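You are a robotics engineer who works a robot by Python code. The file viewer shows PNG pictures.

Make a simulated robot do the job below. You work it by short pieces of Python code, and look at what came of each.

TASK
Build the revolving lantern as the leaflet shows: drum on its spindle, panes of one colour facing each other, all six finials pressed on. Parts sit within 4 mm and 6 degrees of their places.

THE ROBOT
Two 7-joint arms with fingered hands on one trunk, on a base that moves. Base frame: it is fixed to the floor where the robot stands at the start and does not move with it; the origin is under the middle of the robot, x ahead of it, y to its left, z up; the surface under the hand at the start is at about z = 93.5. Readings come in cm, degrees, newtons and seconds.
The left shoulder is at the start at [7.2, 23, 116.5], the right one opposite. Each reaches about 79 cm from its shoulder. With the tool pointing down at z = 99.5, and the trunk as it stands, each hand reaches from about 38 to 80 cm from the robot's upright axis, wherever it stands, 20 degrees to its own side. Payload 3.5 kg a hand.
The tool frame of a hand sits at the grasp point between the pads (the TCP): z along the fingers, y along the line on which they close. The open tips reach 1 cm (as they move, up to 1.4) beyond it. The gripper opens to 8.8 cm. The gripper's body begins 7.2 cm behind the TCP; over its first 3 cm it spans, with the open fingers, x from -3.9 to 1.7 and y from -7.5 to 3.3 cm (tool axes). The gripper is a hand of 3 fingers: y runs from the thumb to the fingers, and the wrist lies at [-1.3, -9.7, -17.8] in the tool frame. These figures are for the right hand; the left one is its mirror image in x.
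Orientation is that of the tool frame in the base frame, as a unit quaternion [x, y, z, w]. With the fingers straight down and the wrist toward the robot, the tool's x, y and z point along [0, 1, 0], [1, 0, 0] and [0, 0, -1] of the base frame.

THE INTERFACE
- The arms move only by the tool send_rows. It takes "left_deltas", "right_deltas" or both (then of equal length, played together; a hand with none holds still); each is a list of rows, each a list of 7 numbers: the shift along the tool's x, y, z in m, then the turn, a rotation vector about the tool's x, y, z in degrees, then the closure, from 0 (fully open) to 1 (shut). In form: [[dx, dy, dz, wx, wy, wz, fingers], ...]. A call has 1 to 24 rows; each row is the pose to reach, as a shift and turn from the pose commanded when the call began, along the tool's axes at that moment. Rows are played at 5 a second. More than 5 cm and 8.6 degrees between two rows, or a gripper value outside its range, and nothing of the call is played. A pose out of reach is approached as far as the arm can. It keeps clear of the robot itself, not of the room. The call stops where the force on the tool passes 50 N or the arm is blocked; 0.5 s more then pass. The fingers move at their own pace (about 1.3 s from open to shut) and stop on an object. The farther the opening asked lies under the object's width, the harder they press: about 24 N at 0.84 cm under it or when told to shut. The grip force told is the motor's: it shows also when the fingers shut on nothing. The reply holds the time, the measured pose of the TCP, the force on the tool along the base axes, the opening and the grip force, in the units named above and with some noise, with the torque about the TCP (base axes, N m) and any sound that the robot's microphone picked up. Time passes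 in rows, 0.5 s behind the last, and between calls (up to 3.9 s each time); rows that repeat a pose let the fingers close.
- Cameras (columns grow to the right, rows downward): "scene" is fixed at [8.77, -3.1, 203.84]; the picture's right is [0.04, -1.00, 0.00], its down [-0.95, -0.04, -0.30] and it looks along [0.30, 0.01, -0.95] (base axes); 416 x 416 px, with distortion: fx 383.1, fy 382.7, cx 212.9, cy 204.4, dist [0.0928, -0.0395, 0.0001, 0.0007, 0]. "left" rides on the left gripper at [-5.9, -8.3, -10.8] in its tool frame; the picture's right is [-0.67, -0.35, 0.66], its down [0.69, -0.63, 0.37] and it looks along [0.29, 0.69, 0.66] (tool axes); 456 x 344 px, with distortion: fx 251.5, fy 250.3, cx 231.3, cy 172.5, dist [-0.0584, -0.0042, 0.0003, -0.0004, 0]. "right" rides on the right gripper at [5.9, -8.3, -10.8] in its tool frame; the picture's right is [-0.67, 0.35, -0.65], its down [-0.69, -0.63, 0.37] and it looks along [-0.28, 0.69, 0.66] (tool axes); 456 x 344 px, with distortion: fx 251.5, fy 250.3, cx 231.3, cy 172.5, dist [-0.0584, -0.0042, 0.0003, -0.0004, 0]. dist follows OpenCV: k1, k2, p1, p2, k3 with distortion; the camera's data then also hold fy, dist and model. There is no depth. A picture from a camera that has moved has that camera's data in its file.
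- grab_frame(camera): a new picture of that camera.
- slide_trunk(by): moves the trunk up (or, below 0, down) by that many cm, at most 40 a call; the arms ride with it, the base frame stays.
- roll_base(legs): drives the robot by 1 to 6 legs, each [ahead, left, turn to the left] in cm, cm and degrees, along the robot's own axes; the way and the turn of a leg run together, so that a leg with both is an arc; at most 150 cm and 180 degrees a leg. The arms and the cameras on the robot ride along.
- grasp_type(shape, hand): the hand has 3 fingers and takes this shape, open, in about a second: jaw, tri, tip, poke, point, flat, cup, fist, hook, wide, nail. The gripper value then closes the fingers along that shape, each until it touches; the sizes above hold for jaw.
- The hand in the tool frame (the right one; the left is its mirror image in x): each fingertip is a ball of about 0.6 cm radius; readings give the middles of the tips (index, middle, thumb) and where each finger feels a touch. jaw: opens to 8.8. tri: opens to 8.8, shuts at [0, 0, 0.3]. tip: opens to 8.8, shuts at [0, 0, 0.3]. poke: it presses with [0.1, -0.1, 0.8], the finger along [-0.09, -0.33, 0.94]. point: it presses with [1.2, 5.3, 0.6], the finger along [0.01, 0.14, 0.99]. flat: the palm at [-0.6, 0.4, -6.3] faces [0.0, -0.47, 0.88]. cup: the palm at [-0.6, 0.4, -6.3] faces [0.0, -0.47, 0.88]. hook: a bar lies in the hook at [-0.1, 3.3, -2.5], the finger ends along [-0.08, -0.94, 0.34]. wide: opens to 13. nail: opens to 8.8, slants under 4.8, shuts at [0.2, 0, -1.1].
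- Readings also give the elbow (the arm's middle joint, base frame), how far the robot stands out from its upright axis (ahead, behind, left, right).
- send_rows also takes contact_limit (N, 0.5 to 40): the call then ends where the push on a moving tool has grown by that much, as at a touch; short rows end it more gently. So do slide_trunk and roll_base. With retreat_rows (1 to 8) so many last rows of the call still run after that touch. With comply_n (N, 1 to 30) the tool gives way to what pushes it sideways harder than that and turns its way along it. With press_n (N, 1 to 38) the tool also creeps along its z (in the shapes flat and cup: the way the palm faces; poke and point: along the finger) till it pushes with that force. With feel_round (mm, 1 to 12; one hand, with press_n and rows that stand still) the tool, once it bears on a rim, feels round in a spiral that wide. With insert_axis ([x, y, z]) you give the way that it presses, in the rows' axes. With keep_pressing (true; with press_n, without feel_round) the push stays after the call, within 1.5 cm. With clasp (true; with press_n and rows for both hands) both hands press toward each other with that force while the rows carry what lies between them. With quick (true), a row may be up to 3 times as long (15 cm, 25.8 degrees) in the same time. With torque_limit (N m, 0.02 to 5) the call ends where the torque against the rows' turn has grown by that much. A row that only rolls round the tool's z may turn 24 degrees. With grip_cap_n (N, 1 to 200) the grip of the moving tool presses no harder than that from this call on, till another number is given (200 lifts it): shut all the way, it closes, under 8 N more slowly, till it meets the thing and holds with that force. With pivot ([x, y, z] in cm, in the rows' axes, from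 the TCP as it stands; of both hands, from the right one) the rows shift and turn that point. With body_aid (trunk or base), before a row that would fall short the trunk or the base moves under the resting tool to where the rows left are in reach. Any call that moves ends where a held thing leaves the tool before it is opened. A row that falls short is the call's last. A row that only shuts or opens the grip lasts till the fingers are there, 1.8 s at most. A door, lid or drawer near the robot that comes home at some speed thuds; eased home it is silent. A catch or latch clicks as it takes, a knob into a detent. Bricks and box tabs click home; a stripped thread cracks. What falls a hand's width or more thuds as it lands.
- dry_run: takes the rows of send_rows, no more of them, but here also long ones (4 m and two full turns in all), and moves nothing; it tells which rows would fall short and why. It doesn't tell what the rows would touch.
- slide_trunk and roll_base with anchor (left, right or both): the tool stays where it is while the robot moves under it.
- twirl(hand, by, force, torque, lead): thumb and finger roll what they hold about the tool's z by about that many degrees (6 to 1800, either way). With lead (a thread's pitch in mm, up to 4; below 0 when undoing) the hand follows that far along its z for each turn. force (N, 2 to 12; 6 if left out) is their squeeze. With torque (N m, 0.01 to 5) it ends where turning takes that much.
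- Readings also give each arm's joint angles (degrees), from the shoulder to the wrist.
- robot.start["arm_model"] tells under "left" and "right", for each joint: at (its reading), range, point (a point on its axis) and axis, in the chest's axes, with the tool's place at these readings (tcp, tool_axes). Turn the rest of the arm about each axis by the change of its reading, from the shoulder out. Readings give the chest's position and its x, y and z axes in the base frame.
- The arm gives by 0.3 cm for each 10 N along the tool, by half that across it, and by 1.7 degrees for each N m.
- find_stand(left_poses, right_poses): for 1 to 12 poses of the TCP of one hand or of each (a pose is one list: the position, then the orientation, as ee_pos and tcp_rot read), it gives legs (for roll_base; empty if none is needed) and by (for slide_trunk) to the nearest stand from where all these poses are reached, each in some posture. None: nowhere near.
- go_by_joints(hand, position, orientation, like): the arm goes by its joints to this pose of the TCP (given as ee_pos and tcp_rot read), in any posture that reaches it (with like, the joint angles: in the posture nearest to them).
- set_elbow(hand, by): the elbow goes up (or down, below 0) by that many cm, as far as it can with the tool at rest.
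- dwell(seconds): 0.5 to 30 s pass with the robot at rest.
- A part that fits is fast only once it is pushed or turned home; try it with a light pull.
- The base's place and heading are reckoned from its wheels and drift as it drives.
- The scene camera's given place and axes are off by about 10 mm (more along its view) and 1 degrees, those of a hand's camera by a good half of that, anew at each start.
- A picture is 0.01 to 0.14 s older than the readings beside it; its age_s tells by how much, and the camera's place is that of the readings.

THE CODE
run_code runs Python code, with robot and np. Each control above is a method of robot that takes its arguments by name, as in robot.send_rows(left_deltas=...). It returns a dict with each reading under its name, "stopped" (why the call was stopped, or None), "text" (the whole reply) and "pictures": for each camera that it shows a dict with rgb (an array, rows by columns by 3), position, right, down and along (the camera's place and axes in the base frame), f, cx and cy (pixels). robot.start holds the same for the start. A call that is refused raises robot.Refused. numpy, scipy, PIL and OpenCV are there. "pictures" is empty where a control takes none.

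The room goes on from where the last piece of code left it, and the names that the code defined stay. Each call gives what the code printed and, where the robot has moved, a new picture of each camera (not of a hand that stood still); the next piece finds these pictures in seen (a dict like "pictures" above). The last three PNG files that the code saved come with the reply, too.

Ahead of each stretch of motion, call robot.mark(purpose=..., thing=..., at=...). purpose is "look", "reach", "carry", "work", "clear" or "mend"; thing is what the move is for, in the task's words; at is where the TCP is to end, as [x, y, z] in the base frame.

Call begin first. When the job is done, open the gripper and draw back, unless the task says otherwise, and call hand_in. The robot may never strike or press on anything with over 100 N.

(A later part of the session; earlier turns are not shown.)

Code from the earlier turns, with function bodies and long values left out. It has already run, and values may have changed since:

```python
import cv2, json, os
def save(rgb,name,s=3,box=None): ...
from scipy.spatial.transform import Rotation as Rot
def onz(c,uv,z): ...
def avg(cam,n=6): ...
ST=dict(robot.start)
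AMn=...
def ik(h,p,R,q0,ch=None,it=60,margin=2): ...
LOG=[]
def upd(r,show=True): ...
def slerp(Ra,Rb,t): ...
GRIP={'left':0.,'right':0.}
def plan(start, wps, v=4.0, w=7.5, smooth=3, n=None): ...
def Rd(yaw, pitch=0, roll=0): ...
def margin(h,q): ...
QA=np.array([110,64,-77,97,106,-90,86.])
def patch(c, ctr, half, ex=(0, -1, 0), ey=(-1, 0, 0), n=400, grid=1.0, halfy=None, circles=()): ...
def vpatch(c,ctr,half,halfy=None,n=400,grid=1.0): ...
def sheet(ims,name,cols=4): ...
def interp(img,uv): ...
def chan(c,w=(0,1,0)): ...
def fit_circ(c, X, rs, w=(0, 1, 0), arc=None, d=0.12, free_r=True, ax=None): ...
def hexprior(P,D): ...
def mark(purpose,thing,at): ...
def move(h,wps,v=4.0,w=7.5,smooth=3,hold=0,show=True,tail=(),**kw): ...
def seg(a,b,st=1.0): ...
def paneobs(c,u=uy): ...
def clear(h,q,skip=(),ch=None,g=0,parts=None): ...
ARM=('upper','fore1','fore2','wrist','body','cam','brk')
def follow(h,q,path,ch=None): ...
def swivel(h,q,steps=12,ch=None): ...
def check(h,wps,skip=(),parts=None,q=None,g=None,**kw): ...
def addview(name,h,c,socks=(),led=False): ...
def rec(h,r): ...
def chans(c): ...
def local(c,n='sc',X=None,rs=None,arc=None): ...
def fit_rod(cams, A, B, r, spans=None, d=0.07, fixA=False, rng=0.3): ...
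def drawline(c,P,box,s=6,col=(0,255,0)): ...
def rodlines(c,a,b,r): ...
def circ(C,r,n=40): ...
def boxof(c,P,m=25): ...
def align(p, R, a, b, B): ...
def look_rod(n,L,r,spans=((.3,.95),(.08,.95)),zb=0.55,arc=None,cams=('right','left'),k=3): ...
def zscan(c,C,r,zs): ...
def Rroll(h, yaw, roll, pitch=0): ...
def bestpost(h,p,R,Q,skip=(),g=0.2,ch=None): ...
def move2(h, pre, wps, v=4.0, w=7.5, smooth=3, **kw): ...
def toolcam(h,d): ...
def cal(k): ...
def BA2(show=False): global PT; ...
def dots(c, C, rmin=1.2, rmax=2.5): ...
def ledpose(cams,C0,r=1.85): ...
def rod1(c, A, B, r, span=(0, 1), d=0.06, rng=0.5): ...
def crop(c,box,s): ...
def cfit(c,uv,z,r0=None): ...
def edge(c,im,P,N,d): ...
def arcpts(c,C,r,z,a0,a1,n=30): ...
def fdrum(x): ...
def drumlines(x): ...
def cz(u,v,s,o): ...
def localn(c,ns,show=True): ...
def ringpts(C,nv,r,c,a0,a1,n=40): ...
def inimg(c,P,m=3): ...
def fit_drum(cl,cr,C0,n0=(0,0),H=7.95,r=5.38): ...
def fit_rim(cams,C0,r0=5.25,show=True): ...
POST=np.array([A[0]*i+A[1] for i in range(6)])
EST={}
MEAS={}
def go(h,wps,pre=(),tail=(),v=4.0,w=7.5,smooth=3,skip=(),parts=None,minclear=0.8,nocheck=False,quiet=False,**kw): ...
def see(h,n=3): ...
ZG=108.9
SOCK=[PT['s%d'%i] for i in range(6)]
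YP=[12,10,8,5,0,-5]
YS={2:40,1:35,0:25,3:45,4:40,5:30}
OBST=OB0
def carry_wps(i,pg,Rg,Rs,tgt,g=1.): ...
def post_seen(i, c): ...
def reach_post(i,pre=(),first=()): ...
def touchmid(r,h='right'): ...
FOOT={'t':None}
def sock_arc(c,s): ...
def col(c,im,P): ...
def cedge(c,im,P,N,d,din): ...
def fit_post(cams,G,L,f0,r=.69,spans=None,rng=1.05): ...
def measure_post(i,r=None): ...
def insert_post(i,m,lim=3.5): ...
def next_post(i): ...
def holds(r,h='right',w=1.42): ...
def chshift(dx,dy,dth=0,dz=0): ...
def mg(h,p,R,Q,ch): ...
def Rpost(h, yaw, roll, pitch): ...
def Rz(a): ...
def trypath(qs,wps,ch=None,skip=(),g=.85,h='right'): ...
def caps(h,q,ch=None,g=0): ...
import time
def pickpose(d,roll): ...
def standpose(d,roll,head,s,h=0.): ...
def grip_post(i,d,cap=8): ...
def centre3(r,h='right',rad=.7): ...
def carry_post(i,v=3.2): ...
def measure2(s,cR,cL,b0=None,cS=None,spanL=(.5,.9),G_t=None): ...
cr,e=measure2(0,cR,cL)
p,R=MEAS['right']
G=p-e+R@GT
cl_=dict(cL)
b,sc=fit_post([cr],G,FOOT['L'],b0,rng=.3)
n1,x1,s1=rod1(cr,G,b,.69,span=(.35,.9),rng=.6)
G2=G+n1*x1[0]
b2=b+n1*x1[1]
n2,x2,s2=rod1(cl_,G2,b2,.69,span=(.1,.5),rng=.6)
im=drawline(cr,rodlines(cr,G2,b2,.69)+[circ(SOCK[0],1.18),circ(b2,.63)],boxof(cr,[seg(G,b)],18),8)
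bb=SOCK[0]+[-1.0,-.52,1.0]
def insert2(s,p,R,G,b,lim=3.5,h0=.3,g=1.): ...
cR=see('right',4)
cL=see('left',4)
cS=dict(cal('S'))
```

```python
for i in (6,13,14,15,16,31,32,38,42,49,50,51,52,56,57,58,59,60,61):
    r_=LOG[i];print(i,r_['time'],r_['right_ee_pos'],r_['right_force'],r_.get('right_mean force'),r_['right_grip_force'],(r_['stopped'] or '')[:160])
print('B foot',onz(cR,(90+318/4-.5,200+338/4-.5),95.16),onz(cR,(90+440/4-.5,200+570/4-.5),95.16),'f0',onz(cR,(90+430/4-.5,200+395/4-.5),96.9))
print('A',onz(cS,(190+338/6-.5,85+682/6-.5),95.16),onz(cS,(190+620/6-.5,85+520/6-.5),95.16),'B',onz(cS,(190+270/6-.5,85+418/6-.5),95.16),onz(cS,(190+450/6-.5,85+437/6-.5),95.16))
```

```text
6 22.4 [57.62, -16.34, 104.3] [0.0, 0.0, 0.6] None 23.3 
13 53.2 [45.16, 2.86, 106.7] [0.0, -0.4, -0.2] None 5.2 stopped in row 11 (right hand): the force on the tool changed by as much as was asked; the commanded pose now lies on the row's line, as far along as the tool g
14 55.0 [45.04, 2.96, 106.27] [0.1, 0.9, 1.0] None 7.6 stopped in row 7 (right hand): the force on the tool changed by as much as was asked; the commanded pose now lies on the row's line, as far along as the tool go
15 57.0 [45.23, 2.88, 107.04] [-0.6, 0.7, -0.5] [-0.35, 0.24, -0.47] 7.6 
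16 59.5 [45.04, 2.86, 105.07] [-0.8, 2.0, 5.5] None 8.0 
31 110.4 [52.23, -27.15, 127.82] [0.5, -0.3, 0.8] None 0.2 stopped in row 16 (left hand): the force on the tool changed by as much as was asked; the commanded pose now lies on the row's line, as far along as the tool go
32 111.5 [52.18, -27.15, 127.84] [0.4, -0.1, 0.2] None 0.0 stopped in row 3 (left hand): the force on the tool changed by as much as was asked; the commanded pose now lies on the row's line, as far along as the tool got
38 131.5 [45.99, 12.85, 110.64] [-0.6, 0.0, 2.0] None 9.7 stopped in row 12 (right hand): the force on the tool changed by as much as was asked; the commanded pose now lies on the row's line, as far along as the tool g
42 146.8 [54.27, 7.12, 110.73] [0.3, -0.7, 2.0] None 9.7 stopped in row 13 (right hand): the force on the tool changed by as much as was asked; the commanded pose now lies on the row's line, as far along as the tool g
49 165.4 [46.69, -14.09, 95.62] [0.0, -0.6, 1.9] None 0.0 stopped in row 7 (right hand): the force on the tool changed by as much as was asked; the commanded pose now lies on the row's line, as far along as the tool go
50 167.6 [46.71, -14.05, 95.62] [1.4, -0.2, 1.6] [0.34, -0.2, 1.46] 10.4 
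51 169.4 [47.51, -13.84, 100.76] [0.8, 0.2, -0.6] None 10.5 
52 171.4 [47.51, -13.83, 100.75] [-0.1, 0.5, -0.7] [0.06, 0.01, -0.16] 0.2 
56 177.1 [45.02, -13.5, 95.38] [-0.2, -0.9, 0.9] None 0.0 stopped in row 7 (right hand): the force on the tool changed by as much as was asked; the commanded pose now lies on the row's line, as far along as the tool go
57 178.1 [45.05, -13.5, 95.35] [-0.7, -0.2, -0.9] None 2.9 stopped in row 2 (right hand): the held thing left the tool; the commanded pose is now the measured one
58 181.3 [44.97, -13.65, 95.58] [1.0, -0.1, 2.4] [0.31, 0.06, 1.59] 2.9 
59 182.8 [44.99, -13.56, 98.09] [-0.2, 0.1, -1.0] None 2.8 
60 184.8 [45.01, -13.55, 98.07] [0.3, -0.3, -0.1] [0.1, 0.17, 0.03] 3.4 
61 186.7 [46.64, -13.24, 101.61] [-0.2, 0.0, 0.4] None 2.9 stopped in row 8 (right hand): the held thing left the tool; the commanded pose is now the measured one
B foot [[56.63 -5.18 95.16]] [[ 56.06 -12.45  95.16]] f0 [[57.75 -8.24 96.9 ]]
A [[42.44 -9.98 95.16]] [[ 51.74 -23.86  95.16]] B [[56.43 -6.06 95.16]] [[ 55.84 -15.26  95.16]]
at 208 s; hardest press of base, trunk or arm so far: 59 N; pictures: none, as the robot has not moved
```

```python
FB=np.array([56.63,-5.18,95.16]);hB=-94.5;uB=np.array([np.cos(np.radians(hB)),np.sin(np.radians(hB)),0])
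TA=np.array([42.44,-9.98,95.16]);hA=123.8;uA=np.array([np.cos(np.radians(hA)),np.sin(np.radians(hA)),0]);FA=TA-18.05*uA
OBST.pop('p4',None);OB0=dict(OBST)
OBs=dict(OBST)
for s in (0,3): OBs['q%d'%s]=seg(SOCK[s],SOCK[s]+[0,0,15.3])
for k in ('p5','p6'): OBs.pop(k,None)
gx,gy=np.meshgrid(np.arange(32,62,1.5),np.arange(-25,30,1.5));OBs['table']=np.c_[gx.ravel(),gy.ravel(),gx.ravel()*0+94.45]
OBST.clear();OBST.update(OBs)
GN=np.array([.1,0,-.5])
def lying(h,F,u,Lf,roll=0):
    # grasp Lf from the foot; roll>0 leans the wrist toward the post's tip
    hd=np.degrees(np.arctan2(u[1],u[0]));yaw=(hd-90+90)%180-90
    R=Rot.from_rotvec(np.cross([0,0,1.],u)*np.radians(roll)).as_matrix()@Rd(yaw);return F+Lf*u-R@GN,R
def upright(R,u,Lf,head,s,hh=0):
    Q=Rot.from_rotvec(np.cross(u,[0,0,1.])*np.pi/2).as_matrix();R=Q@R;h0=np.degrees(np.arctan2(R[1,2],R[0,2]))
    R=Rot.from_euler('z',head-h0,degrees=True).as_matrix()@R;return SOCK[s]+[0,0,Lf-2.85+hh]-R@GN,R
rs=np.random.RandomState(0)
def allpost(h,p,R,ch=None,n=14,skip=(),g=.8):
    lo,hi=AMn[h]['rng'].T;out=[]
    for k in range(n):
        q,e=ik(h,p,R,rs.uniform(lo+20,hi-20),ch,it=50)
        if e>.1: continue
        o=[(min(clear(h,a,skip,ch,g,parts=ARM)[0],margin(h,a)/4),a) for a in swivel(h,q,8,ch)];s,a=max(o,key=lambda x:x[0])
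        if all(np.abs(a-x[1]).max()>40 for x in out): out.append((round(s,1),a.round(),clear(h,a,skip,ch,g,parts=ARM),round(margin(h,a))))
    return sorted(out,key=lambda x:-x[0])
t0=time.time()
for dx,dy in [(0,0),(-12,0),(-12,10)]:
    ch=chshift(dx,dy);p0,R0=lying('right',FB,uB,8.3)
    print(dx,dy,'pick B',allpost('right',p0,R0,ch,n=8)[:3])
    for s,hd_ in [(4,-20),(4,20),(5,-20),(5,10)]:
        print('   ',s,hd_,allpost('right',*upright(R0,uB,8.3,hd_,s,1.5),ch,n=8)[:2])
print(time.time()-t0)
```

```text
0 0 pick B [(np.float64(2.0), array([ 129.,   46., -133.,  106., -125.,   46.,  -87.]), (np.float64(2.0), 'fore2', 'G1'), 14), (np.float64(-4.8), array([ 51., -21.,  18., 105., 108., 124., 130.]), (np.float64(-4.8), 'fore1', 'edge'), 2), (np.float64(-4.8), array([  51.,  -21.,   19.,  105.,   14., -124.,   36.]), (np.float64(-4.8), 'fore1', 'edge'), 2)]
    4 -20 []
    4 20 []
    5 -20 []
    5 10 []
-12 0 pick B [(np.float64(2.4), array([ 121.,   34., -136.,   70.,  -88.,   36., -122.]), (np.float64(2.4), 'cam', 'drum'), 11), (np.float64(2.1), array([ 73., -15.,  39.,  70.,  -3., -97.,  25.]), (np.float64(2.4), 'cam', 'drum'), 8), (np.float64(1.9), array([ 74., -15.,  40.,  70., 117.,  97., 145.]), (np.float64(2.4), 'cam', 'drum'), 8)]
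    4 -20 [(np.float64(3.5), array([ 23.,  -8., -34., 130., -10., -70., -53.]), (np.float64(6.3), 'cam', 'edge'), 14), (np.float64(3.5), array([ 23.,  -8., -34., 130., 132.,  70.,  88.]), (np.float64(6.3), 'cam', 'edge'), 14)]
    4 20 [(np.float64(2.8), array([  36.,   35.,  -28.,  130., -151.,   41.,   92.]), (np.float64(2.8), 'cam', 'edge'), 13), (np.float64(2.8), array([ 125.,   52., -135.,  131.,  110.,   70., -133.]), (np.float64(2.8), 'cam', 'edge'), 12)]
    5 -20 [(np.float64(2.7), array([ 43.,  26., -34., 123., 145.,  71., 119.]), (np.float64(2.7), 'cam', 'edge'), 19), (np.float64(2.7), array([ 108.,   50., -109.,  124.,   18.,  -94.,   62.]), (np.float64(2.7), 'cam', 'edge'), 20)]
    5 10 [(np.float64(1.7), array([ 76.,  67., -76., 121., -25., -30.,  35.]), (np.float64(1.7), 'cam', 'R1'), 23), (np.float64(1.7), array([ 54.,  58., -48., 120.,   8., -24., -15.]), (np.float64(1.7), 'cam', 'R1'), 24)]
-12 10 pick B [(np.float64(2.4), array([110., -12., 118.,  73.,  95.,  63., 119.]), (np.float64(2.4), 'cam', 'drum'), 11), (np.float64(2.4), array([108., -13., 115.,  73., -49., -65., -26.]), (np.float64(2.4), 'cam', 'drum'), 10), (np.float64(2.4), array([ 118.,   47., -135.,   73.,  -88.,   32., -131.]), (np.float64(2.4), 'cam', 'drum'), 12)]
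    4 -20 [(np.float64(0.8), array([ 12., -19., -13., 141., 160.,  68.,  54.]), (np.float64(6.3), 'cam', 'edge'), 3), (np.float64(0.7), array([ 13., -14., -14., 141.,  16., -68., -82.]), (np.float64(6.3), 'cam', 'edge'), 3)]
    4 20 [(np.float64(2.8), array([ 28.,  58., -20., 132.,  74., -22., -86.]), (np.float64(2.8), 'cam', 'edge'), 12), (np.float64(2.8), array([  37.,   71.,  -35.,  132., -152.,    8.,  131.]), (np.float64(2.8), 'cam', 'edge'), 12)]
    5 -20 [(np.float64(2.7), array([ 61.,  68., -60., 130.,   3., -67.,  22.]), (np.float64(2.7), 'cam', 'edge'), 14), (np.float64(2.7), array([ 54.,  64., -51., 130., 149.,  65., 158.]), (np.float64(2.7), 'cam', 'edge'), 14)]
    5 10 [(np.float64(1.7), array([ 47.,  75., -44., 119., -42.,  -6.,  34.]), (np.float64(1.7), 'cam', 'R1'), 25), (np.float64(1.7), array([  83.,   84.,  -91.,  120.,   97.,   29., -113.]), (np.float64(1.7), 'cam', 'R1'), 24)]
22.027159214019775
at 208 s; hardest press of base, trunk or arm so far: 59 N; pictures: none, as the robot has not moved
```

```python
def standpath(h,F,u,Lf,roll,head,s,via,g=.85):
    p0,R0=lying(h,F,u,Lf,roll);p1,R1=upright(R0,u,Lf,head,s,4.0);p2,R2=upright(R0,u,Lf,head,s,1.2)
    w=[(p0+[0,0,2],R0,g)]
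    for t in (.25,.5,.75):
        xy=(1-t)**2*p0+2*t*(1-t)*np.r_[via,0]+t*t*p1;Rt=slerp(R0,R1,t);ut=Rt@R0.T@u
        w.append((np.r_[xy[:2],max(97.5+Lf*ut[2]+3*t,p0[2]+2+(p1[2]-p0[2])*t)],Rt,g))
    return p0,R0,w+[(p1,R1,g),(p2,R2,g)]
t0=time.time()
for dx,dy in [(-8,0),(-14,0),(-14,8),(-16,-6)]:
    ch=chshift(dx,dy);p0,R0=lying('right',FB,uB,9.)
    st=[]
    for q0 in (QA,[121,34,-136,70,-88,36,-122],[73,-15,39,70,-3,-97,25]):
        b=bestpost('right',p0,R0,np.array(q0,float),g=.8,ch=ch,skip=('table',))
        if b: st.append(b[1]);print(dx,dy,'pick',b[0],b[1].round(),b[3])
    for qs in st:
      for s,hd_ in [(4,-20),(4,10),(5,-35),(5,-10)]:
        _,_,w=standpath('right',FB,uB,9.,0,hd_,s,(48,-14))
        r=trypath(qs,w,ch,skip=('table','s%d'%s))
        if r['err']<.15 and r['mg']>2: print('     ',qs[4].round(),s,hd_,r)
print(time.time()-t0)
```

```text
-8 0 pick 1.9 [ 126.   38. -138.   84.   97.  -34.   92.] 9
-8 0 pick 1.8 [ 127.   37. -140.   84.  -99.   33. -105.] 7
-8 0 pick 0.6 [  68.  -21.   39.   84.   -2. -104.   22.] 2
      97.0 4 -20 {'err': np.float64(0.01), 'mg': 3, 'dq': 8, 'cl': (np.float64(0.2), 'fing', 'drum'), 'q': array([ 161.,   -2., -138.,  137.,   65., -107.,  131.]), 'n': 19}
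-14 0 pick 1.9 [ 119.   32. -136.   63.  118.  -36.   67.] 11
-14 0 pick 2.0 [ 119.   31. -137.   63.  -79.   35. -131.] 10
-14 0 pick 3.0 [ 75. -10.  37.  62.  -1. -95.  27.] 13
      -1.0 4 -20 {'err': np.float64(0.01), 'mg': 5, 'dq': 6, 'cl': (np.float64(0.2), 'fing', 'drum'), 'q': array([ 35.,   5., -37., 128.,  -5., -78., -35.]), 'n': 19}
      -1.0 4 10 {'err': np.float64(0.02), 'mg': 6, 'dq': 7, 'cl': (np.float64(1.4), 'fing', 'drum'), 'q': array([ 30.,  13., -20., 129.,  45., -59., -72.]), 'n': 21}
      -1.0 5 -35 {'err': np.float64(0.01), 'mg': 7, 'dq': 6, 'cl': (np.float64(-1.5), 'fing', 'drum'), 'q': array([ 42.,   7., -29., 114., -11., -78., -27.]), 'n': 18}
      -1.0 5 -10 {'err': np.float64(0.02), 'mg': 7, 'dq': 6, 'cl': (np.float64(-0.2), 'fing', 'drum'), 'q': array([ 37.,  16., -19., 119.,  21., -57., -55.]), 'n': 19}
-14 8 pick 2.3 [ 117.   42. -135.   65.  116.  -33.   58.] 12
-14 8 pick 2.4 [ 117.   41. -137.   65.  -77.   31. -139.] 10
-14 8 pick 3.0 [ 75.  -6.  48.  65.  -1. -94.  14.] 17
      -1.0 4 -20 {'err': np.float64(0.01), 'mg': 5, 'dq': 7, 'cl': (np.float64(0.2), 'fing', 'drum'), 'q': array([ 23.,   1., -21., 136.,   8., -70., -59.]), 'n': 19}
      -1.0 4 10 {'err': np.float64(0.02), 'mg': 6, 'dq': 7, 'cl': (np.float64(1.4), 'fing', 'drum'), 'q': array([ 25.,  -6.,   6., 133.,  72., -85., -94.]), 'n': 21}
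      -1.0 5 -35 {'err': np.float64(0.01), 'mg': 8, 'dq': 6, 'cl': (np.float64(-1.5), 'fing', 'drum'), 'q': array([ 33.,   5., -14., 121.,  -3., -68., -48.]), 'n': 18}
      -1.0 5 -10 {'err': np.float64(0.01), 'mg': 8, 'dq': 7, 'cl': (np.float64(-0.2), 'fing', 'drum'), 'q': array([ 30.,   8.,   1., 122.,  44., -62., -82.]), 'n': 19}
-16 -6 pick 0.7 [ 115.   20. -135.   46.  130.  -43.   62.] 12
-16 -6 pick 1.0 [ 116.   19. -140.   46.  -65.   41. -142.] 7
-16 -6 pick 2.5 [ 86. -13.  50.  46. -19. -82.  28.] 10
32.24938249588013
at 208 s; hardest press of base, trunk or arm so far: 59 N; pictures: none, as the robot has not moved
```

```python
QL=np.array(ST['left_joint angles']);print(QL,AMn['left']['rng'].T,AMn['right']['rng'].T)
t0=time.time()
OBST.pop('q3');
for dx,dy in [(0,0),(0,-15),(-8,-15),(-8,-25),(-15,-25)]:
    ch=chshift(dx,dy);p0,R0=lying('left',FB,uB,9.)
    A=allpost('left',p0,R0,ch,n=10,skip=('table',))
    b=bestpost('left',p0,R0,QL,g=.8,ch=ch,skip=('table',))
    print(dx,dy,'pick',None if b is None else (b[0],b[1].round(),b[2],b[3]),'|',[(a[0],a[1]) for a in A[:3]])
    if b is None: continue
    for s,hd_ in [(4,-60),(4,-35),(3,-60),(5,-35),(5,-10)]:
        _,_,w=standpath('left',FB,uB,9.,0,hd_,s,(44,-14) if s!=3 else (30,-14))
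        r=trypath(b[1],w,ch,skip=('table','s%d'%s),h='left')
        if r['err']<.15 and r['mg']>2: print('     ',s,hd_,r)
print(time.time()-t0)
```

```text
[  75.5   88.3  -21.    94.3  161.8 -118.1   17.9] [[ -66.  -23. -147.    2. -164. -164. -172.]
 [ 170.  147.  147.  144.  164.  164.  172.]] [[ -66.  -23. -147.    2. -164. -164. -172.]
 [ 170.  147.  147.  144.  164.  164.  172.]]
0 0 pick (np.float64(2.4), array([ 134.,   -1., -133.,   64.,  125.,  -44.,   94.]), (np.float64(0.0), 'fing2', 'hs'), 14) | [(np.float64(2.4), array([ 117.,    8., -104.,   65.,   98.,  -69.,  105.])), (np.float64(-3.7), array([  75.,  -12.,  -28.,   64.,  145.,  113., -170.]))]
0 -15 pick (np.float64(2.4), array([ 131.,   27., -129.,   94.,   89.,  -43.,  111.]), (np.float64(0.0), 'fing2', 'hs'), 18) | [(np.float64(2.4), array([ 134.,   25., -132.,   94.,   90.,  -39.,  111.])), (np.float64(2.4), array([ 130.,   28., -127.,   95., -115.,   45.,  -92.])), (np.float64(-2.3), array([ 89.,  35., -72.,  95.,  79., -95., 105.]))]
-8 -15 pick (np.float64(2.4), array([ 124.,   22., -129.,   71.,  107.,  -40.,   84.]), (np.float64(0.0), 'fing2', 'hs'), 18) | [(np.float64(2.4), array([ 122.,   24., -125.,   71.,  -98.,   43., -117.])), (np.float64(2.4), array([ 119.,   26., -120.,   71.,  101.,  -47.,   87.])), (np.float64(0.8), array([ 68., -18.,  15.,  70., 124., 104., 155.]))]
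-8 -25 pick (np.float64(2.4), array([ 119.,   41., -123.,   82.,   93.,  -41.,   84.]), (np.float64(0.0), 'fing2', 'hs'), 24) | [(np.float64(0.4), array([  67.,  -21.,   34.,   82.,    4., -105.,   20.])), (np.float64(0.4), array([ 67., -21.,  34.,  82., 118., 105., 134.]))]
-15 -25 pick (np.float64(2.4), array([ 112.,   31., -122.,   55.,  116.,  -41.,   56.]), (np.float64(0.0), 'fing2', 'hs'), 25) | [(np.float64(2.4), array([ 73.,   3.,   8.,  54., 150.,  95., 160.])), (np.float64(2.4), array([ 111.,   32., -118.,   55.,  -91.,   44., -145.])), (np.float64(2.4), array([ 73.,   7.,   1.,  54.,  33., -94.,  40.]))]
27.854429960250854
at 208 s; hardest press of base, trunk or arm so far: 59 N; pictures: none, as the robot has not moved
```

```python
OBST.clear();OBST.update(OB0)
ORDER=[2,1,5,5,0,3];GT=np.array([.05,-.07,.25])
Rg=Rroll('right',YP[4],10);pg=np.r_[POST[4,:2],ZG-.25]-Rg@GT
mark('reach','post',pg)
r=upd(robot.grasp_type(shape='tip',hand='right'));GRIP['right']=0.;print(r['right_opening'],r['right_ee_pos'],r.get('right_touch'))
p,R=rec('right',r);EST['right']=MEAS['right']=(p,R)
first=[(np.array([55,-12,118.]),slerp(R,Rg,.3),.35),(np.array([61,-26,119.]),slerp(R,Rg,.8),.55)]
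d=reach_post(4,first=first)
print(ST['right_joint angles'],ST['right_fingertips'])
```

```text
7.83 [52.81, -2.19, 113.65] None
plan 16 rows, clear (np.float64(1.9), 'body', 'p6') margin 22 dq 8
 t 213.4 stop: - | at [ 67.79 -35.4  108.86] err [-0.04 -0.1  -0.03] F [-0.1, 0.4, -0.3] open 3.19 gf 0.0 touch None
  post sideways [0.11 0.05] depth 0.16 scores 9.1 5.5 -> offset [ 0.09 -0.19]
  post from pinch [ 0.13 -0.09] in tool [-0.09  0.13 -0.02]
[115.6, 68.6, -111.1, 60.4, 138.6, -56.0, 25.1] [[-0.04, 2.16, 0.26], [-0.68, -0.25, -3.99], [-0.03, -2.35, 0.15]]
at 213 s; hardest press of base, trunk or arm so far: 59 N; pictures: scene, right, a.png
```

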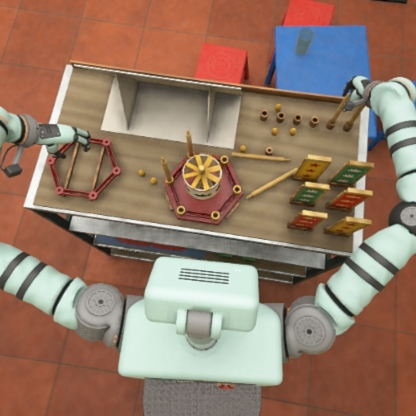

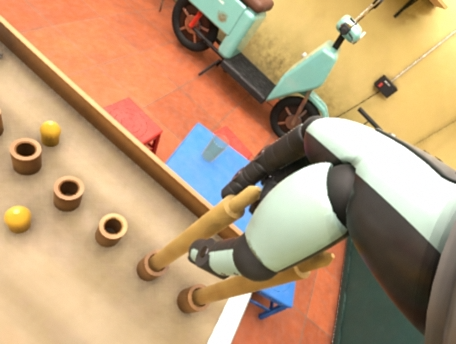

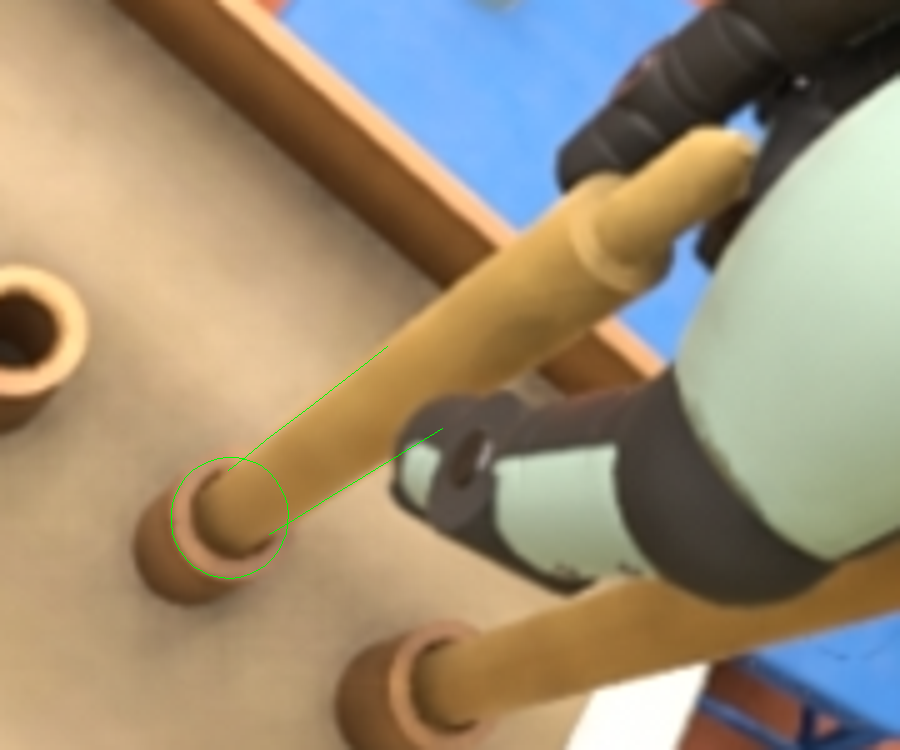

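```python
r=grip_post(4,d,cap=7)
c0=see('right',3);save(c0['rgb'],'a.png',8,(180,160,300,260))
```

```text
t 215.2 stop: - | at [ 67.91 -35.35 108.94] err [-0.04  0.09  0.06] F [-0.6, -0.3, -0.1] open 1.01 gf 6.6 touch [[-0.06, 0.56, 0.3], None, [0.2, -0.7, 0.19]]
  tips [[-0.01, 0.91, 0.32], [-0.69, -0.37, -4.44], [-0.08, -1.22, 0.2]]
at 215 s; hardest press of base, trunk or arm so far: 59 N; pictures: scene, right, a.png
```

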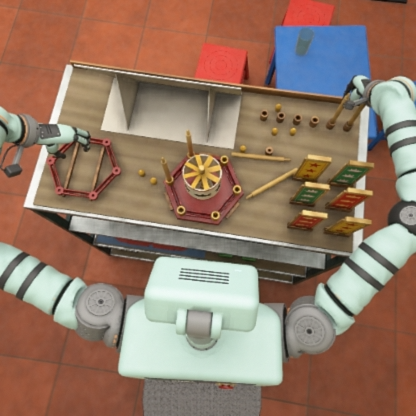

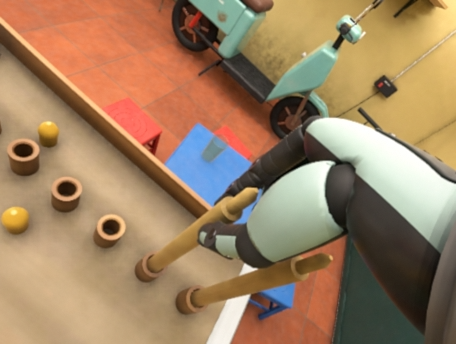

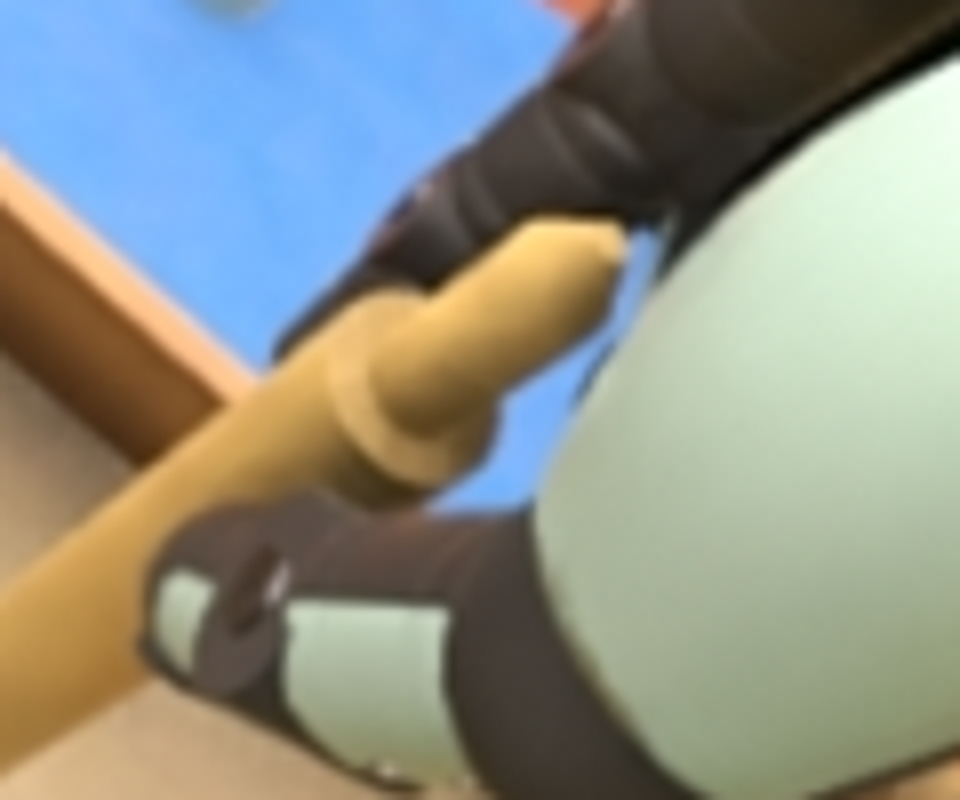

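```python
def shift(c1,c2,box,m=6):
    a=c1['rgb'][box[1]:box[3],box[0]:box[2]].astype(np.float32);b=c2['rgb'][box[1]-m:box[3]+m,box[0]-m:box[2]+m].astype(np.float32)
    a=cv2.resize(a,None,fx=8,fy=8,interpolation=cv2.INTER_CUBIC);b=cv2.resize(b,None,fx=8,fy=8,interpolation=cv2.INTER_CUBIC)
    s=cv2.matchTemplate(b,a,cv2.TM_CCOEFF_NORMED);_,v,_,l=cv2.minMaxLoc(s);return (np.array(l)/8-m).round(2),round(v,2)
p,R=EST['right'];PG5=(p.copy(),R.copy());mark('carry','post',SOCK[0]+[0,0,11.5])
r=go('right',[(p+[0,0,1.2],R,1.,.6)],smooth=1,tail=(1.,1.,1.),nocheck=True)
c1=see('right',3);print(r['right_fingertips'],'shoulder',shift(c0,c1,(220,196,242,222)),'tip',shift(c0,c1,(240,186,260,204)),'thumb',shift(c0,c1,(199,228,240,250)))
sheet([crop(c,(180,170,280,260),7) for c in (c0,c1)],'a.png')
```

```text
t 216.3 stop: - | at [ 67.92 -35.43 110.04] err [-0.02 -0.02 -0.06] F [-0.2, 0.1, -0.3] open 0.96 gf 6.8 touch [[0.04, 0.56, 0.32], None, [0.12, -0.62, 0.16]]
[[-0.01, 0.91, 0.32], [-0.74, -0.24, -4.87], [-0.08, -1.22, 0.2]] shoulder (array([-0.12, -0.12]), 0.99) tip (array([-0.38, -0.12]), 0.97) thumb (array([ 0.  , -0.12]), 1.0)
at 216 s; hardest press of base, trunk or arm so far: 59 N; pictures: scene, right, a.png
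```

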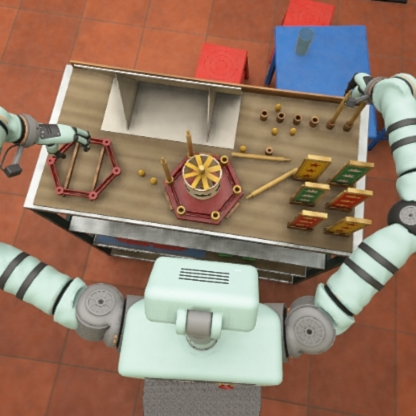

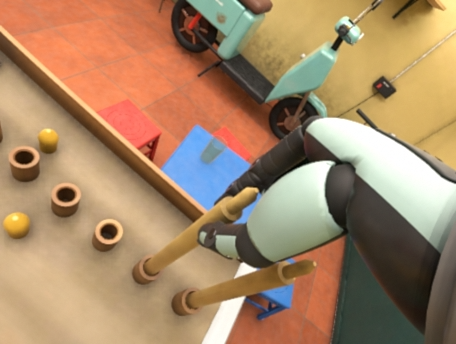

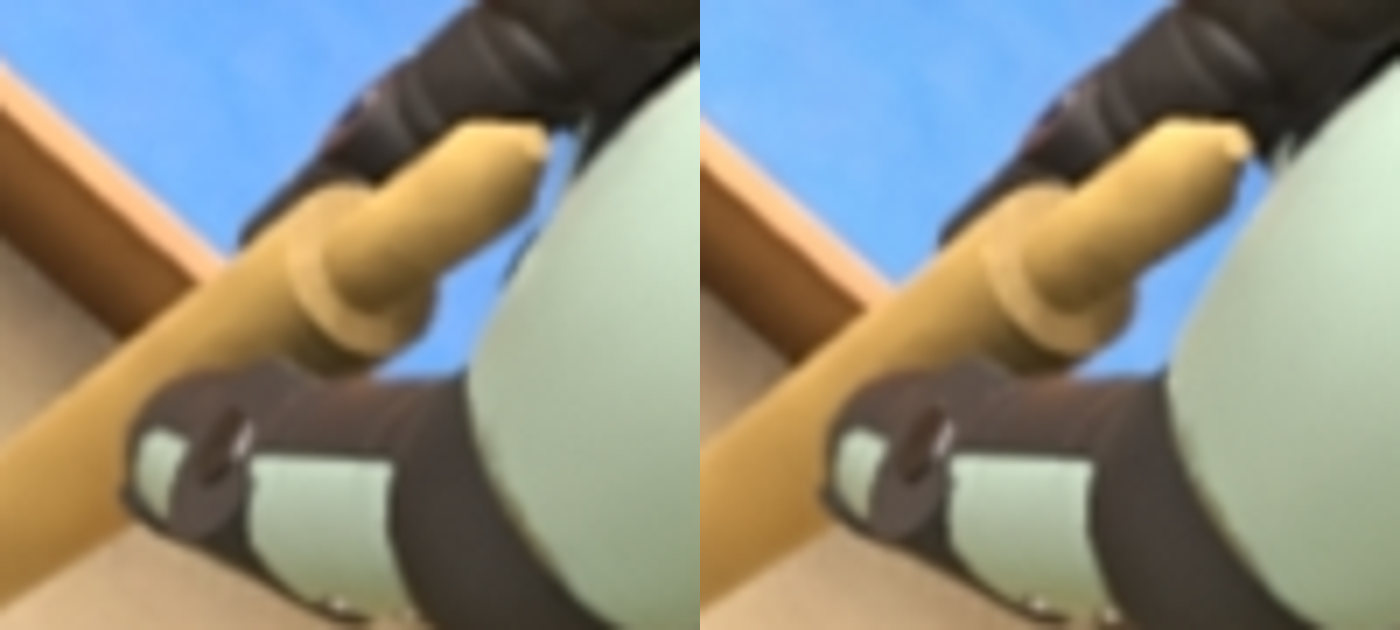

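```python
def carry_post(i,PG,v=3.2):
    pg,Rg=PG;s=ORDER[i];OBST.pop('p%d'%(i+1),None)
    L=(pg+Rg@GT)[2]-94.5;FOOT['L']=L
    Rs=Rroll('right',YS[s],10)
    tgt=SOCK[s]+[0,0,1.0+L]-Rs@GT
    mark('carry','post',tgt-[0,0,3.8])
    return go('right',carry_wps(i,pg,Rg,Rs,tgt),v=v)
GT=np.array([.07,-.07,.25])
r=carry_post(4,PG5);print(r['right_fingertips'])
c2=see('right',3);print('shoulder',shift(c0,c2,(220,196,242,222)),'tip',shift(c0,c2,(240,186,260,204)),'thumb',shift(c0,c2,(199,228,240,250)))
if not r['stopped']: m=measure_post(4)
```

```text
plan 19 rows, clear (np.float64(3.2), 'body', 'p6') margin 21 dq 9
 t 218.7 stop: stopped in row 10 (right hand): the held thing left the tool; the commanded | at [ 59.3  -27.32 116.17] err [  6.03 -24.35   1.96] F [0.4, 0.0, -0.3] open 0.0 gf 4.4 touch None
  | stopped in row 10 (right hand): the held thing left the tool; the commanded pose is now the measured one
[[0.14, 0.5, 0.39], [-0.8, -0.23, -3.96], [0.04, -0.64, 0.25]]
shoulder (array([-6., -6.]), 0.34) tip (array([-3.  , -2.75]), 0.32) thumb (array([-2.88,  6.  ]), 0.39)
at 219 s; hardest press of base, trunk or arm so far: 59 N; pictures: scene, right
```

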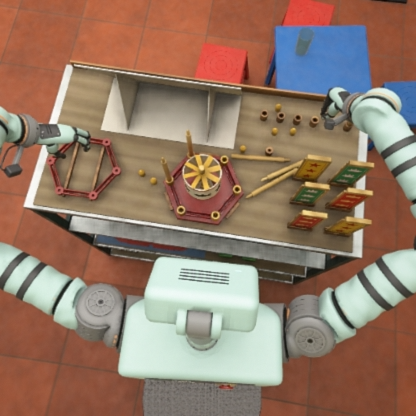

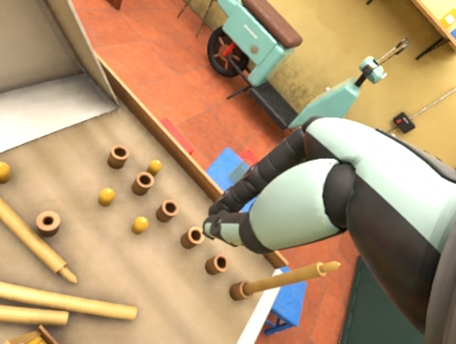

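```python
cR=see('right',4);cS=dict(cal('S'));cS['rgb']=avg('scene',4)['rgb']
save(cR['rgb'],'a.png',4,(0,130,260,344));save(cS['rgb'],'b.png',6,(200,95,370,240))
pg,Rg=PG5;Rs=Rroll('right',25,10);tgt=SOCK[0]+[0,0,1.0+FOOT['L']]-Rs@GT
for k,(p_,R_,g_) in enumerate(plan((pg+[0,0,1.2],Rg,1.),carry_wps(4,pg,Rg,Rs,tgt),3.2,7.5,3)[:12]): print(k+1,p_,g_)
print(LOG[-1]['text'][560:])
```

```text
1 [ 67.94 -35.41 110.49] 1.0
2 [ 67.94 -35.41 111.46] 1.0
3 [ 67.92 -35.4  113.23] 1.0
4 [ 66.9  -35.16 114.68] 1.0
5 [ 64.86 -34.69 115.64] 1.0
6 [ 62.42 -33.33 115.83] 1.0
7 [ 60.62 -31.23 115.98] 1.0
8 [ 59.47 -28.4  116.08] 1.0
9 [ 58.39 -25.48 116.18] 1.0
10 [ 57.32 -22.56 116.28] 1.0
11 [ 56.4  -19.61 116.31] 1.0
12 [ 55.69 -16.6  116.26] 1.0
ight_grip_force: 4.4
right_shape: tip
right_fingertips: [[0.14, 0.5, 0.39], [-0.8, -0.23, -3.96], [0.04, -0.64, 0.25]]
right_joint angles: [133.2, 78.1, -113.6, 86.7, 131.9, -61.6, 41.5]
right_elbow: [23.17, -43.73, 131.9]
right joints allow a turn about the tool's z of: [100.0, -80.0]
trunk travel left (down, up): [-21.6, 23.8]
robot x, y, heading: [0.1, 0.14, -0.1]
stands out: [63.0, 23.0, 57.1, 51.5]
chest position: [1.87, 0.0, 113.93]
chest axes: [[0.9881, 0.0, -0.1538], [0.0, 1.0, 0.0005], [0.1538, -0.0005, 0.9881]]
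hardest press of base, trunk or arm so far: 59 N
stops so far: 1
stopped in row 10 (right hand): the held thing left the tool; the commanded pose is now the measured one
at 219 s; hardest press of base, trunk or arm so far: 59 N; pictures: a.png, b.png
```

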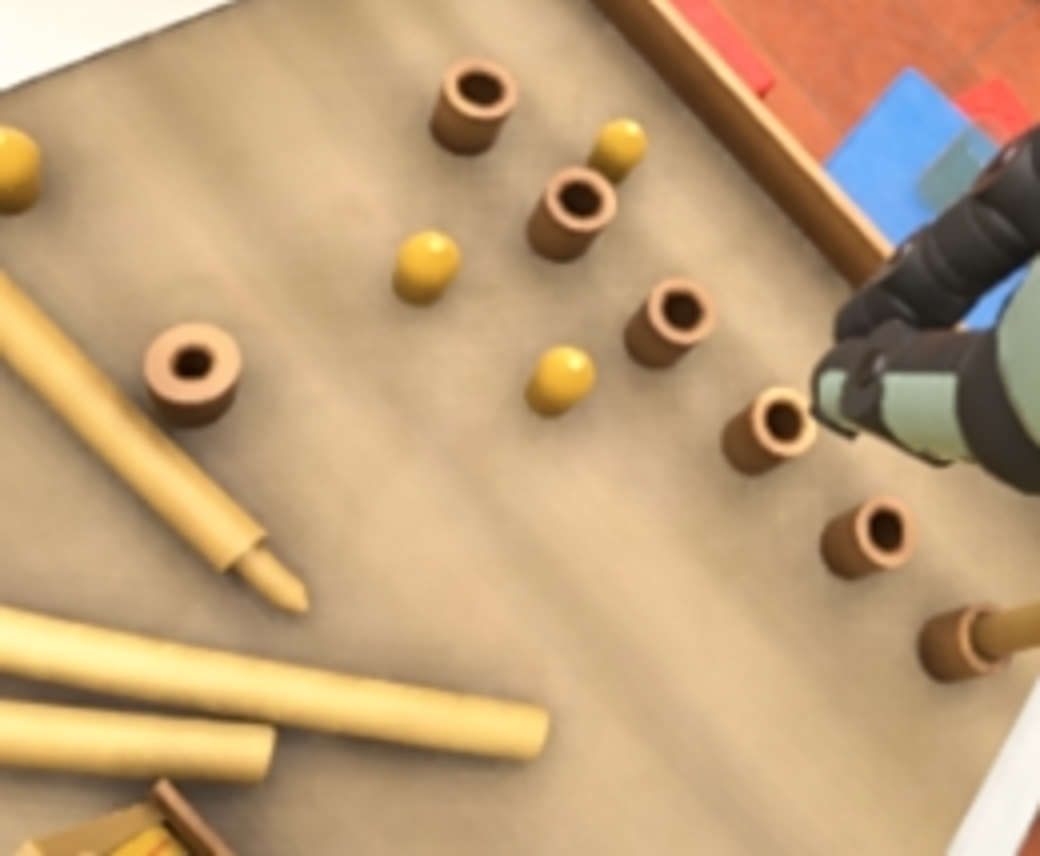

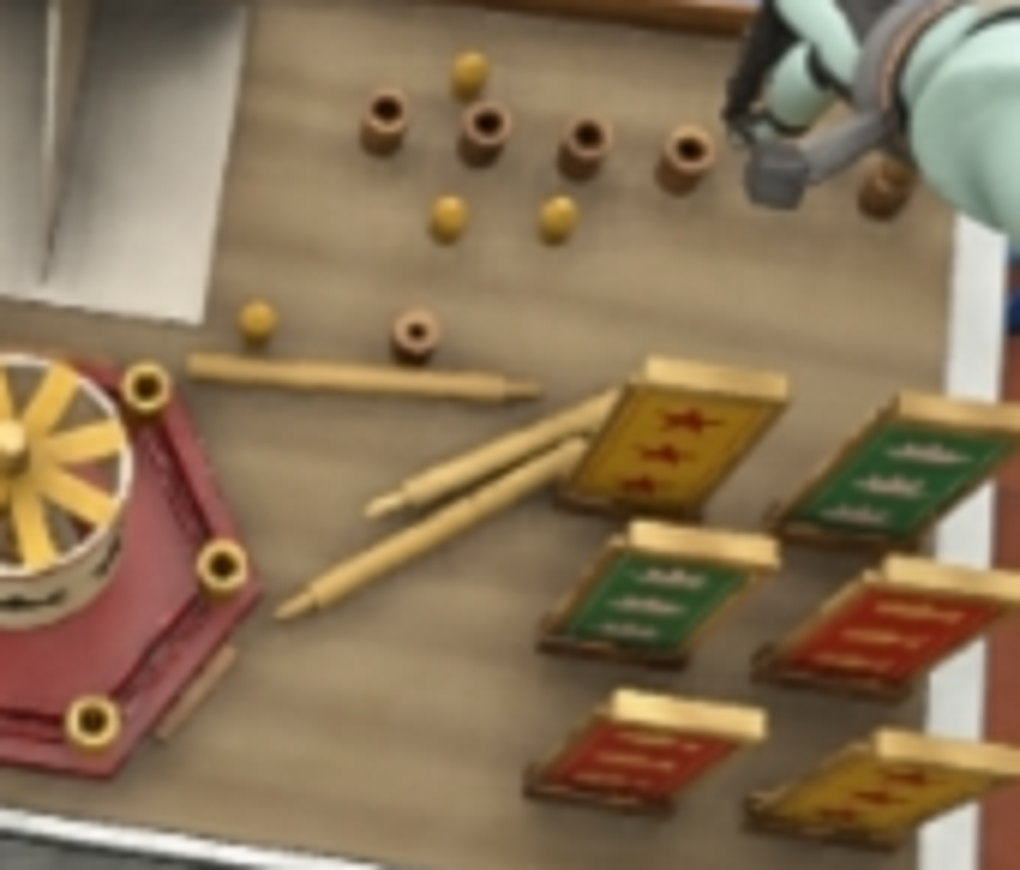

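```python
OBST.pop('p5',None)
GT=np.array([.0,-.1,.25])
d=reach_post(5,first=[(np.array([62.5,-34,118.]),Rroll('right',0,10),.55)])
print(ST['right_joint angles'],ST['right_fingertips'])
```

```text
plan 11 rows, clear (np.float64(7.7), 'upper', 'Y2') margin 21 dq 9
 t 221.5 stop: - | at [ 67.16 -40.63 108.84] err [-0.16 -0.22 -0.05] F [0.0, -0.7, -0.4] open 3.26 gf 0.0 touch None
  post sideways [0.15 0.03] depth 0.16 scores 8.5 5.8 -> offset [ 0.05 -0.25]
  post from pinch [ 0.21 -0.04] in tool [-0.02  0.21 -0.  ]
[114.7, 71.9, -111.1, 57.6, 138.1, -57.6, 25.4] [[0.07, 2.11, 0.33], [-0.8, -0.23, -3.96], [-0.05, -2.14, 0.17]]
at 221 s; hardest press of base, trunk or arm so far: 59 N; pictures: scene, right, a.png
```

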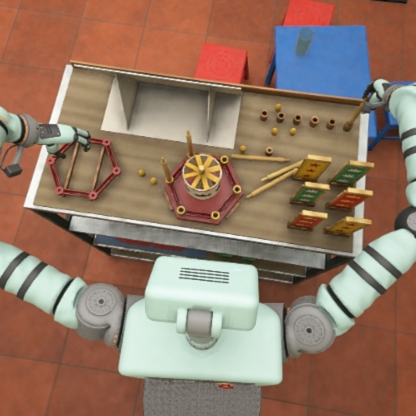

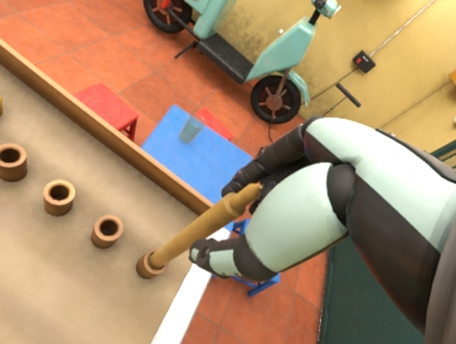

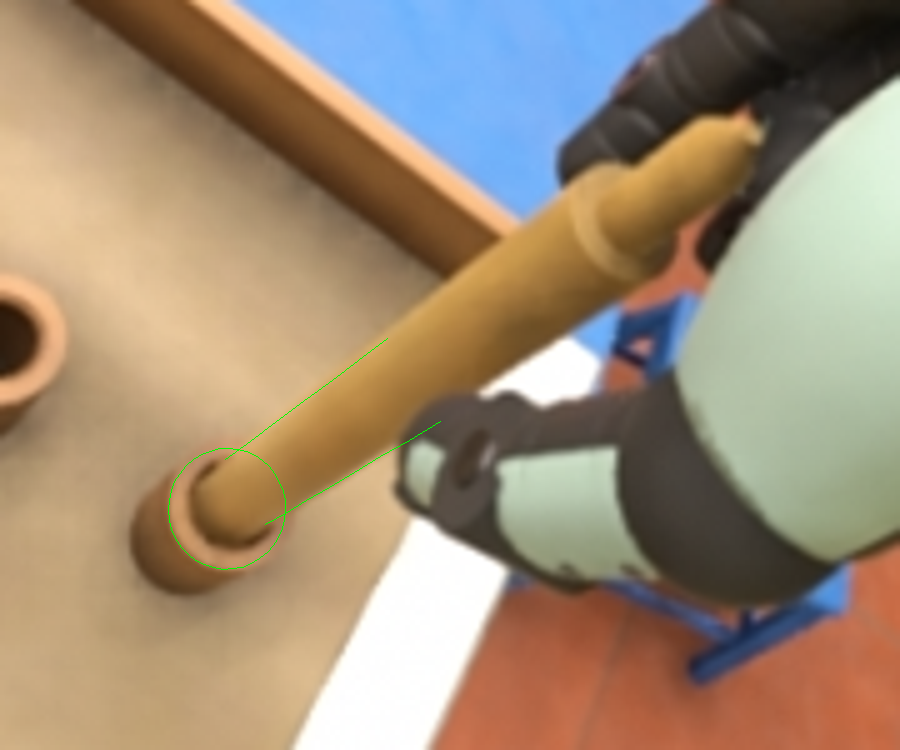

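```python
def tocam(h,c):
    # the calibrated camera in its own tool frame
    raw=dict(c);p,R=c['_pose'];o=dict(c);o['position']=R.T@(c['position']-p)
    for k in ('right','down','along'): o[k]=R.T@np.array(c[k])
    return o
TC={}
for h in ('right','left'):
    c=see(h,1);c['_pose']=MEAS[h];TC[h]=tocam(h,c);print(h,TC[h]['position'],TC[h]['along'])
def tcam(h,c): o=dict(TC[h]);o['rgb']=c['rgb'];return o
def postx(c,up=np.array([.174,0,-.985]),y=-.15,h='right'):
    t=tcam(h,c);G=np.array([0,y,.25]);A=G+up*1.4;B=G-up*8
    n,x,s=rod1(t,A,B,.69,span=(0,1),rng=.5);xg=x[0]+(x[1]-x[0])*1.4/9.4
    return round(xg/n[0],3),round(np.degrees((x[1]-x[0])/9.4),1),round(s,1),drawline(t,rodlines(t,A+n*x[0],B+n*x[1],.69),(150,170,280,280),6)
print('p5',postx(c0)[:3],postx(c1)[:3])
r=grip_post(5,d,cap=5)
c3=see('right',3);o=postx(c3);print('p6',o[:3]);sheet([postx(c0)[3],o[3]],'a.png')
```

```text
right [  5.6   -8.3  -10.98] [-0.29  0.7   0.66]
left [ -5.7   -8.28 -10.17] [0.29 0.69 0.67]
p5 (np.float64(0.158), np.float64(0.5), np.float64(11.0)) (np.float64(0.157), np.float64(0.6), np.float64(11.1))
 t 223.4 stop: - | at [ 67.47 -40.51 108.73] err [-0.01  0.01 -0.15] F [-0.3, 1.1, -0.2] open 1.38 gf 4.8 touch [[0.04, 0.57, 0.17], None, [-0.1, -0.81, 0.18]]
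  tips [[0.19, 0.93, 0.27], [-0.86, -0.28, -4.51], [-0.01, -1.3, 0.23]]
p6 (np.float64(-0.052), np.float64(-0.4), np.float64(10.6))
at 223 s; hardest press of base, trunk or arm so far: 59 N; pictures: scene, right, a.png
```

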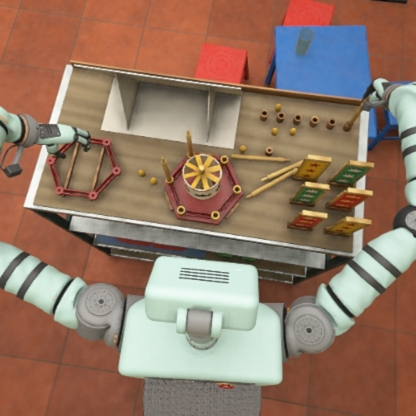

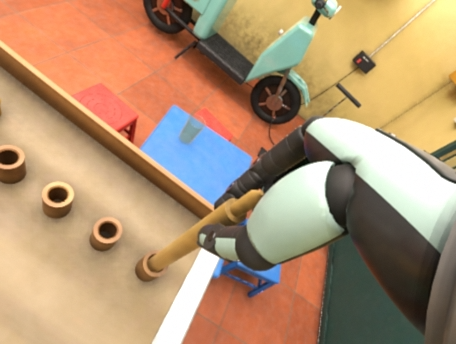

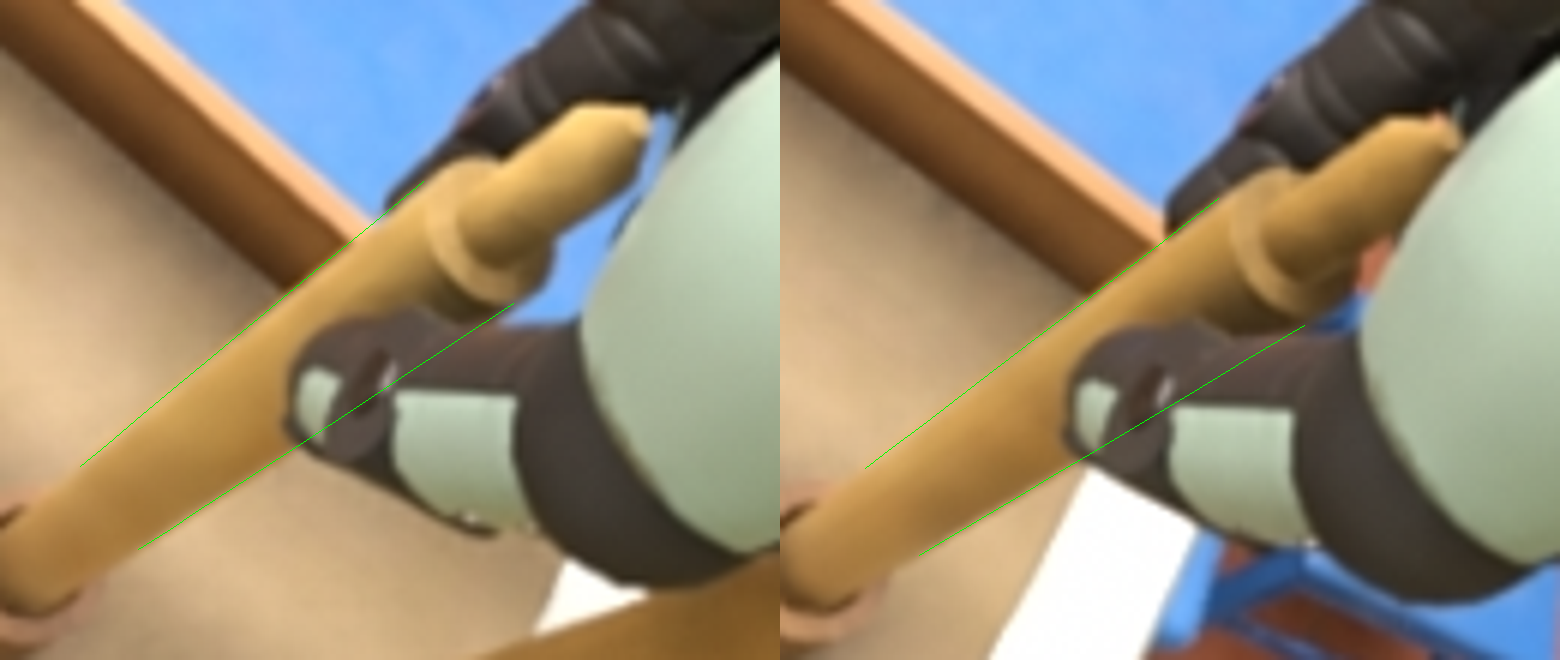

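```python
p,R=EST['right'];mark('look','post',p-[0,0,.4]);print(r.get('right_mean force'))
r=go('right',[(p-[0,0,.4],R,1.,.1)],smooth=1,tail=(1.,1.,1.),nocheck=True)
c4=see('right',3);print(r.get('right_mean force'),r['right_fingertips'],postx(c4)[:3],'shoulder',shift(c3,c4,(220,198,242,224),9),'thumb',shift(c3,c4,(199,228,240,250)))
sheet([crop(c,(180,170,280,260),7) for c in (c3,c4)],'a.png')
```

```text
[0.26, -0.05, 0.18]
 t 224.9 stop: - | at [ 67.49 -40.54 108.51] err [ 0.02 -0.02  0.09] F [-0.4, -0.3, 2.6] open 1.16 gf 5.8 touch [[-0.02, 0.52, 0.29], None, [-0.09, -0.82, 0.19]]
[0.0, 0.28, 2.56] [[0.19, 0.93, 0.27], [-0.75, -0.22, -4.79], [-0.01, -1.3, 0.23]] (np.float64(-0.166), np.float64(-0.5), np.float64(11.0)) shoulder (array([ 4.5, -0.5]), 0.98) thumb (array([0.25, 0.  ]), 0.99)
at 225 s; hardest press of base, trunk or arm so far: 59 N; pictures: scene, a.png
```

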